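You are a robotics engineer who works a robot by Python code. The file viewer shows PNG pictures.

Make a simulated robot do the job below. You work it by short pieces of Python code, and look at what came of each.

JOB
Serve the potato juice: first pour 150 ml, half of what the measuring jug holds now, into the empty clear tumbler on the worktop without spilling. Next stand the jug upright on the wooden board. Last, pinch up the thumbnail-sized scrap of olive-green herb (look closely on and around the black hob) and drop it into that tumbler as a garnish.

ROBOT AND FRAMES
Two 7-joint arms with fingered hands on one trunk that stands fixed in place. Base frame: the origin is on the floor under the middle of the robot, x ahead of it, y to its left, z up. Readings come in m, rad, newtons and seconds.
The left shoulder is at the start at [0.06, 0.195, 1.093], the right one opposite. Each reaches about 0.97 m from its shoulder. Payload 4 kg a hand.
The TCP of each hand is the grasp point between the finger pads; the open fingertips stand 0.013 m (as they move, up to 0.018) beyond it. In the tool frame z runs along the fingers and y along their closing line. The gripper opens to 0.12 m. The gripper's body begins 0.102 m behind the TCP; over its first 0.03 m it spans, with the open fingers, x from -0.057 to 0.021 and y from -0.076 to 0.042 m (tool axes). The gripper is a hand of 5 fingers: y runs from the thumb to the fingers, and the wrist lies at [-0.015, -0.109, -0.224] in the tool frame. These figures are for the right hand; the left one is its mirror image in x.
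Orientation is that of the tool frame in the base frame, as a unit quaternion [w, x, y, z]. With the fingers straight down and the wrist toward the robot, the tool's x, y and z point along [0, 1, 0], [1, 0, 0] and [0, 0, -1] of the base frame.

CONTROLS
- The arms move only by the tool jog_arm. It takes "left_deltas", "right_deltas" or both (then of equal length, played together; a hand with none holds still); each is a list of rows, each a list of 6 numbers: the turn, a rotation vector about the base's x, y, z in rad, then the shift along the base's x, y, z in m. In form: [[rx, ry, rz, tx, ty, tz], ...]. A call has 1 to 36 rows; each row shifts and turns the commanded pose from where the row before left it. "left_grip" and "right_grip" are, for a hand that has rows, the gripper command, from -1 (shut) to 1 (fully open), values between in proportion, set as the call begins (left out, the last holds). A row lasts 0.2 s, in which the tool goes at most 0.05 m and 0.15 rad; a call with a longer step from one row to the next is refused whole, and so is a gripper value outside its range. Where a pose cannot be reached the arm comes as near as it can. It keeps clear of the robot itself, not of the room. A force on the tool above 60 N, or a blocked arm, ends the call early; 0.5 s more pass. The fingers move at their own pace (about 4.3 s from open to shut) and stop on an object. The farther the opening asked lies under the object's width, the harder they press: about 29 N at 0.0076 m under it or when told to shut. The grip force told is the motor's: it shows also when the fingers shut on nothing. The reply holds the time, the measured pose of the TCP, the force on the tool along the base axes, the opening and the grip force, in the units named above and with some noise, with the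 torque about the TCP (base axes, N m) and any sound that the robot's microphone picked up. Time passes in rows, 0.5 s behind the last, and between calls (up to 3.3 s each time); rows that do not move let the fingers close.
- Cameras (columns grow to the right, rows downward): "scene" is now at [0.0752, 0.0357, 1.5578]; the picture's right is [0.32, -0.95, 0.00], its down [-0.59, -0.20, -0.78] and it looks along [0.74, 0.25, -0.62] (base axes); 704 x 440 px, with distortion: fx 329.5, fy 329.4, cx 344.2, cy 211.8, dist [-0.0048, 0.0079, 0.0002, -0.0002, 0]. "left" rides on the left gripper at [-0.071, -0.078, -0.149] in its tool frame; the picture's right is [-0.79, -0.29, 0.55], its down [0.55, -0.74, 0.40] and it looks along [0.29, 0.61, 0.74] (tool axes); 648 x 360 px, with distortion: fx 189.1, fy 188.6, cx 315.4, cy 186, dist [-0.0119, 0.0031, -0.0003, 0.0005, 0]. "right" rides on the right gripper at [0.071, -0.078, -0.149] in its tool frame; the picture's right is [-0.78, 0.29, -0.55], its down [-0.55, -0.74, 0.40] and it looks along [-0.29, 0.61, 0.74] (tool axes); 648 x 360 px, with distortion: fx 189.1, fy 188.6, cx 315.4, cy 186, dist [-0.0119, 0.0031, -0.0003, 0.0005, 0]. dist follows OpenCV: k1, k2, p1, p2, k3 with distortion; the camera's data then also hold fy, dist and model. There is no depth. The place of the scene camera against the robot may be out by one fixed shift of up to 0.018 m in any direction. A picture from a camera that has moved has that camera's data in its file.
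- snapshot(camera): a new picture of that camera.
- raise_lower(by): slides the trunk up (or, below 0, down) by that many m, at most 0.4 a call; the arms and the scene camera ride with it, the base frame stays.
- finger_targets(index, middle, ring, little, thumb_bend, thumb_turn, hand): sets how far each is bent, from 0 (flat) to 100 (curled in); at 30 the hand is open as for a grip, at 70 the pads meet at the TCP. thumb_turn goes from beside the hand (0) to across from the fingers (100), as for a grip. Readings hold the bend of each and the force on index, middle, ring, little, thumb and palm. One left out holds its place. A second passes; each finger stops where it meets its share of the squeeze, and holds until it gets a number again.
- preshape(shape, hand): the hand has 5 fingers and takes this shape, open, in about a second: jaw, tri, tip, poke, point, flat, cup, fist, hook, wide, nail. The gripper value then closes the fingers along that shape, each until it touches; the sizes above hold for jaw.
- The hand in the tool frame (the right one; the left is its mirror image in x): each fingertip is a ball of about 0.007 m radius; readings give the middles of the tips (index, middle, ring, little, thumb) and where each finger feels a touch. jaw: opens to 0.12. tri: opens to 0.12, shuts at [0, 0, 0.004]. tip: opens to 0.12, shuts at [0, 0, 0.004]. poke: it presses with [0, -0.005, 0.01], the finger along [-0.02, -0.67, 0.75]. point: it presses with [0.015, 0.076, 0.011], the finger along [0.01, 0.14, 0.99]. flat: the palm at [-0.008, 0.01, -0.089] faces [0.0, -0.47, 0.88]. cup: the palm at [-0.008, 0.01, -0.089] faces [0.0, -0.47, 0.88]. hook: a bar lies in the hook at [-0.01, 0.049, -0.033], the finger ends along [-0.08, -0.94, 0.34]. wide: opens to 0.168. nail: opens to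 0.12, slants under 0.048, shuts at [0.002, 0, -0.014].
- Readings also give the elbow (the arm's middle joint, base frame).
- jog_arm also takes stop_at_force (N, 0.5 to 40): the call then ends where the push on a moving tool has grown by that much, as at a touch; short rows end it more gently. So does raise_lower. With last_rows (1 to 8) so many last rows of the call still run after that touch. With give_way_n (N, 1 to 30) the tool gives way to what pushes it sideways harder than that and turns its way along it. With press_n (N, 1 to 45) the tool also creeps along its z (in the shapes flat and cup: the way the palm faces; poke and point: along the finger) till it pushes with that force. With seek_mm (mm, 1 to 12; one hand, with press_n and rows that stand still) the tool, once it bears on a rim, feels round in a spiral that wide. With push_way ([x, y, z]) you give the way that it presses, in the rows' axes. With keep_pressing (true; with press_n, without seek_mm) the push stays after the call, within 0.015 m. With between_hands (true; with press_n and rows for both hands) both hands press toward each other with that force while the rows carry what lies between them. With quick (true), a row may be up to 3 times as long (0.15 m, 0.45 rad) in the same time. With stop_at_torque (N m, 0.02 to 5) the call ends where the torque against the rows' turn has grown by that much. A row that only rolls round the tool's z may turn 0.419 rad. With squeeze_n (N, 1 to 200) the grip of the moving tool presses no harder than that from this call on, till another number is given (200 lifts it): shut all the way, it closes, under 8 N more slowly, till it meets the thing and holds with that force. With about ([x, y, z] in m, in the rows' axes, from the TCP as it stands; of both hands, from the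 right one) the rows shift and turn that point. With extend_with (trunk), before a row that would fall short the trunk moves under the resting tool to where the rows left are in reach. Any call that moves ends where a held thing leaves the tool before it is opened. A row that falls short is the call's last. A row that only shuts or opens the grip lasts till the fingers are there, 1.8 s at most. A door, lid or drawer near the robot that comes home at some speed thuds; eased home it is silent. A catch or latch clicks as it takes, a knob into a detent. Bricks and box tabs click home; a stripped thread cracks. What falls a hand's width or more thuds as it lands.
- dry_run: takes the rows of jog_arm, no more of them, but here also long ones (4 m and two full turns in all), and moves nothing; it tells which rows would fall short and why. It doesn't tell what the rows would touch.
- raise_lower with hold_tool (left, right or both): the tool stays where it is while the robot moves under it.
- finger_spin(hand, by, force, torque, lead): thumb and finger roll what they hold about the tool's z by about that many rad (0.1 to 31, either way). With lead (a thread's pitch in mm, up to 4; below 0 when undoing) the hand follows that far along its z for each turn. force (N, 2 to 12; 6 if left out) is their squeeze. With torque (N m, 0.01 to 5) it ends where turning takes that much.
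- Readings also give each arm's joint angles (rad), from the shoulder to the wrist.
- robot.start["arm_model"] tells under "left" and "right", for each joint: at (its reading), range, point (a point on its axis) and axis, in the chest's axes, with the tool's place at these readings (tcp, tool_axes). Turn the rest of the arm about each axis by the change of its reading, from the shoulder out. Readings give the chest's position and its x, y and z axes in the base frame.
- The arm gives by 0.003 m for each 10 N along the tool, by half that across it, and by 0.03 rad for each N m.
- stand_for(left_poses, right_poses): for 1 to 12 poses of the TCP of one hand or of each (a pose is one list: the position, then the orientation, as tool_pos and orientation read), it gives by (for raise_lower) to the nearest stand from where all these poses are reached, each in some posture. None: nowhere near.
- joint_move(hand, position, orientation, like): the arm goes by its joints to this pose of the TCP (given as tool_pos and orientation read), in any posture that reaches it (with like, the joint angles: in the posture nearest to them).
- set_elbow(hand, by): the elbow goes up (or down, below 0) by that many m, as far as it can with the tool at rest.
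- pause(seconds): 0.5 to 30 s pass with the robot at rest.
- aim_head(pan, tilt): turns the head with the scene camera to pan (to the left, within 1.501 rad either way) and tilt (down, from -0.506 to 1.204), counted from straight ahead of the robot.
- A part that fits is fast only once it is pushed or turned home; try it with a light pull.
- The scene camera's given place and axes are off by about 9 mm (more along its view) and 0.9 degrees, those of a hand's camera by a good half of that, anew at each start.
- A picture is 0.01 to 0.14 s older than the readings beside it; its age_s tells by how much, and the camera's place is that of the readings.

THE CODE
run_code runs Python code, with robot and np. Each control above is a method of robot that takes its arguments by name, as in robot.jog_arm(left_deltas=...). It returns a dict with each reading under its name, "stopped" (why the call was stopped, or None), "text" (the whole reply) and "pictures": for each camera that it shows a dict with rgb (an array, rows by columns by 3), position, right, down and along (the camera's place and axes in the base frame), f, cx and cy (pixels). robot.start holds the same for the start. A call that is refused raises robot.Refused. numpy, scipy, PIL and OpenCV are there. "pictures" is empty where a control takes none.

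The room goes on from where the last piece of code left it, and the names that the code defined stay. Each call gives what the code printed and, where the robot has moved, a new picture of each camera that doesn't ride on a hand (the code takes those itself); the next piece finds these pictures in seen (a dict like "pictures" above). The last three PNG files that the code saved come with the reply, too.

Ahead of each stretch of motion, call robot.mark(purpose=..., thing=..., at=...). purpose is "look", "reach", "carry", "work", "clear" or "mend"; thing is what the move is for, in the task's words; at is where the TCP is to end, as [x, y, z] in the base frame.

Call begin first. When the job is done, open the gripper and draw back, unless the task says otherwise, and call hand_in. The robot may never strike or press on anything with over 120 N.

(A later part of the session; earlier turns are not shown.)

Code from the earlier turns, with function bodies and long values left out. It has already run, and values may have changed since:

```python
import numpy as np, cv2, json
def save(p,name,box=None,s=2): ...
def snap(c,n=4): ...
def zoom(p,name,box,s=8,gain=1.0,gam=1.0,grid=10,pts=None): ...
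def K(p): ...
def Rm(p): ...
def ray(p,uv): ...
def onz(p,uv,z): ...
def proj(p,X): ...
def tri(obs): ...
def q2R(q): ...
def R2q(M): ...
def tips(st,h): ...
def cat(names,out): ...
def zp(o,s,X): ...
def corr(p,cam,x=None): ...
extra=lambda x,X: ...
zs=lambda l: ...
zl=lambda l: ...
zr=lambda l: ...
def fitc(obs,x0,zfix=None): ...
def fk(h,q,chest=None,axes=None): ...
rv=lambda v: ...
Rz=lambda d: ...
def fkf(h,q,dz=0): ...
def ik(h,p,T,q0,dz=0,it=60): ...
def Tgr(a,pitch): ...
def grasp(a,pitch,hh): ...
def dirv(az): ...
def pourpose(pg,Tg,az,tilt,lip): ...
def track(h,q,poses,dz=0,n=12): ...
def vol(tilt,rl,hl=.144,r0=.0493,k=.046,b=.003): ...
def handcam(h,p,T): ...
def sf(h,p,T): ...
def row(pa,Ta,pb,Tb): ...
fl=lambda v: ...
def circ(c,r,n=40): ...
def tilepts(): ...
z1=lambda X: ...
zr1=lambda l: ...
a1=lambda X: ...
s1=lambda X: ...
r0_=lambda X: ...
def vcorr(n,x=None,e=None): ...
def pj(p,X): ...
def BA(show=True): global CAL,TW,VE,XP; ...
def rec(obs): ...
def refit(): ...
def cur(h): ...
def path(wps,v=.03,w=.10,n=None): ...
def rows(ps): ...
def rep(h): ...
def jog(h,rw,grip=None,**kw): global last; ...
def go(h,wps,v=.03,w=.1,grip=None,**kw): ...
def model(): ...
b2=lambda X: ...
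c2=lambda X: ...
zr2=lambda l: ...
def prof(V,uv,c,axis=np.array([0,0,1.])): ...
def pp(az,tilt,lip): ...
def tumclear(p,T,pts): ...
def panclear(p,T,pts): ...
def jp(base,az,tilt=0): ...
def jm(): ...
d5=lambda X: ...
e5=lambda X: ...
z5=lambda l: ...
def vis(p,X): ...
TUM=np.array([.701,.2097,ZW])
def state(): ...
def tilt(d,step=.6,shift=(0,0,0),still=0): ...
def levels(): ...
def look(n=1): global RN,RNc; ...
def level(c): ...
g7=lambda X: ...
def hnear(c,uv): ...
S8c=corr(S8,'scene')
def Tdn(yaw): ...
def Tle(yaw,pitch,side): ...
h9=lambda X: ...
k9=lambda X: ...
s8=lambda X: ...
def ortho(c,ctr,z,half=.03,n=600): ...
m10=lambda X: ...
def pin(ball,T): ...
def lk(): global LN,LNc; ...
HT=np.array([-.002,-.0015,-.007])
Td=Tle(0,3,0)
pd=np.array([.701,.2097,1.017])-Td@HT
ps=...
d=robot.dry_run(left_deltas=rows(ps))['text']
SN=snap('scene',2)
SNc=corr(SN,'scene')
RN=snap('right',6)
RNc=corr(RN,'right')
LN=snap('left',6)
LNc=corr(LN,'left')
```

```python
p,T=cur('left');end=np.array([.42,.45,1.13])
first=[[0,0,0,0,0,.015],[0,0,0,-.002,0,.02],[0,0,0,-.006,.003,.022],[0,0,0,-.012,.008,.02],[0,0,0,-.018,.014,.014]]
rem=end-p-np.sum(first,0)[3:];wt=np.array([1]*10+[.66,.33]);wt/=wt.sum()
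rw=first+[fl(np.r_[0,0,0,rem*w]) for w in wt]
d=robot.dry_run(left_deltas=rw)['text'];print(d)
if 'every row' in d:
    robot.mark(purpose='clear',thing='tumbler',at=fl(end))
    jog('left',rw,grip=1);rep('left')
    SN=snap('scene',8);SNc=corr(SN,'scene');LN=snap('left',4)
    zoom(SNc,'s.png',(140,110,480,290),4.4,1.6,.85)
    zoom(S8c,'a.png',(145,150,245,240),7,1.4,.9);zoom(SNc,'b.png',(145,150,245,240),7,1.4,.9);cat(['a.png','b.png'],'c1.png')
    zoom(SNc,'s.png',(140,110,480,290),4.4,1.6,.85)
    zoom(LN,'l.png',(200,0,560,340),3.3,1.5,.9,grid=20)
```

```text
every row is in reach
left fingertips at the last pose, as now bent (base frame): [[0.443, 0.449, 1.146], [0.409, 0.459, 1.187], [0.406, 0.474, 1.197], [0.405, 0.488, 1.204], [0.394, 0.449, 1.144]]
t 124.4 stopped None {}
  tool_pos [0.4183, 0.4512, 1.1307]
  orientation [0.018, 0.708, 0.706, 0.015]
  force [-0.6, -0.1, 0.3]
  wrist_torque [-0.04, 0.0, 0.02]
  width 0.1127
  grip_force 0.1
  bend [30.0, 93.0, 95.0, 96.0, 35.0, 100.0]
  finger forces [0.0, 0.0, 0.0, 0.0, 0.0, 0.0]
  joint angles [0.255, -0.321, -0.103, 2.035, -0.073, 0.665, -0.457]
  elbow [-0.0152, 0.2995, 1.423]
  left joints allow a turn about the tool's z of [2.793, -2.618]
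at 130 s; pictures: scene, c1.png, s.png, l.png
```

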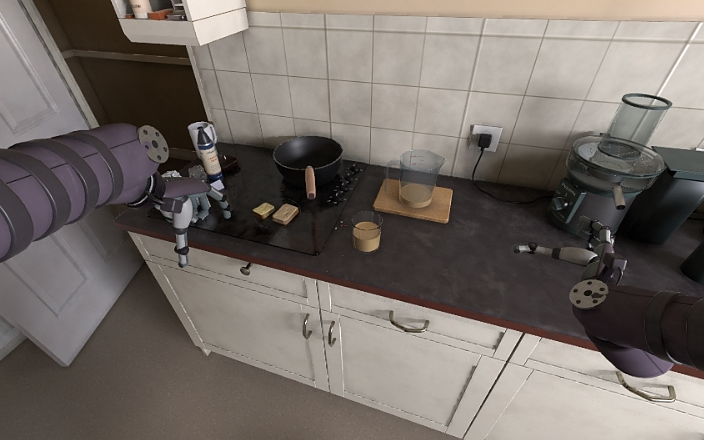

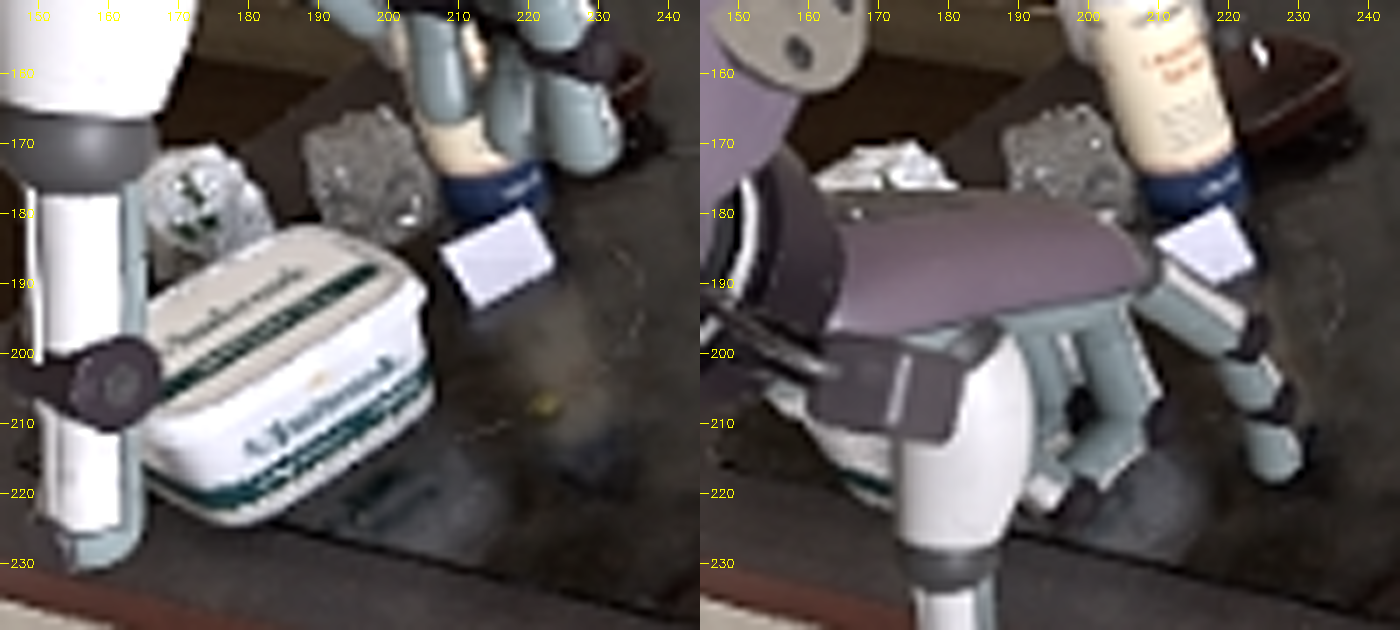

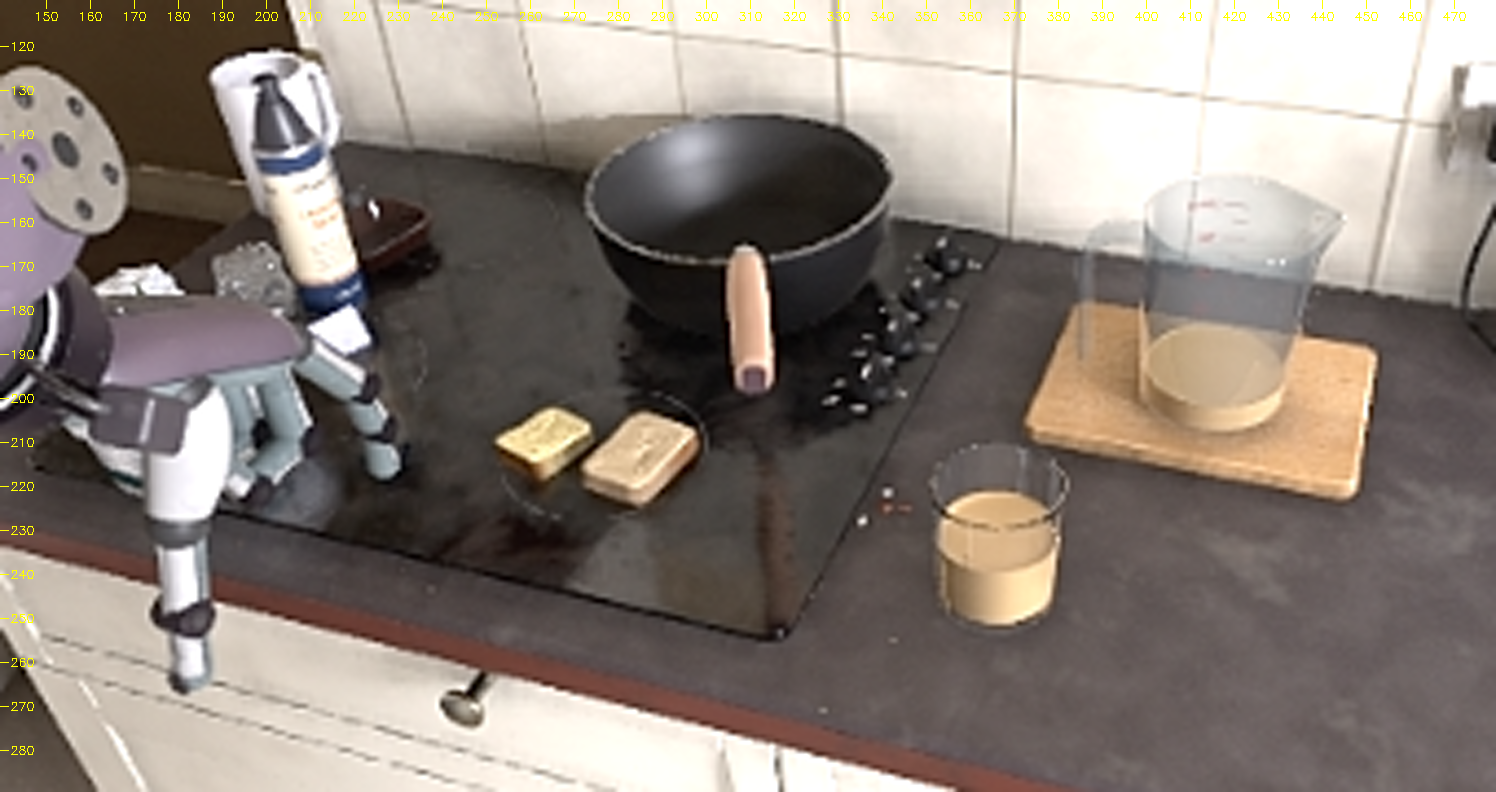

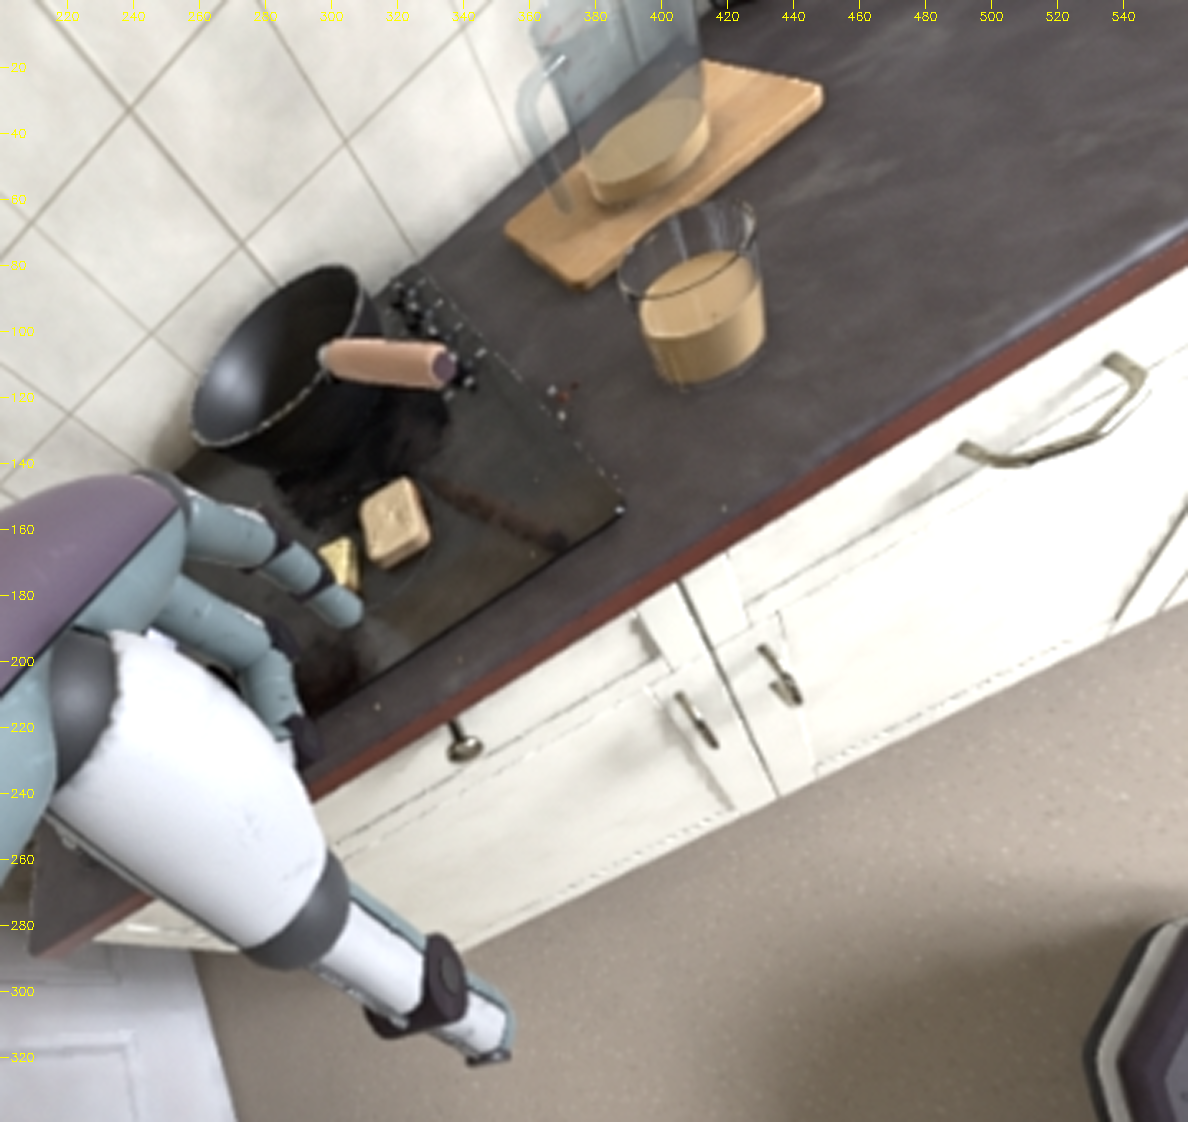

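Request:
hand_in()

```text
Handed in.
```

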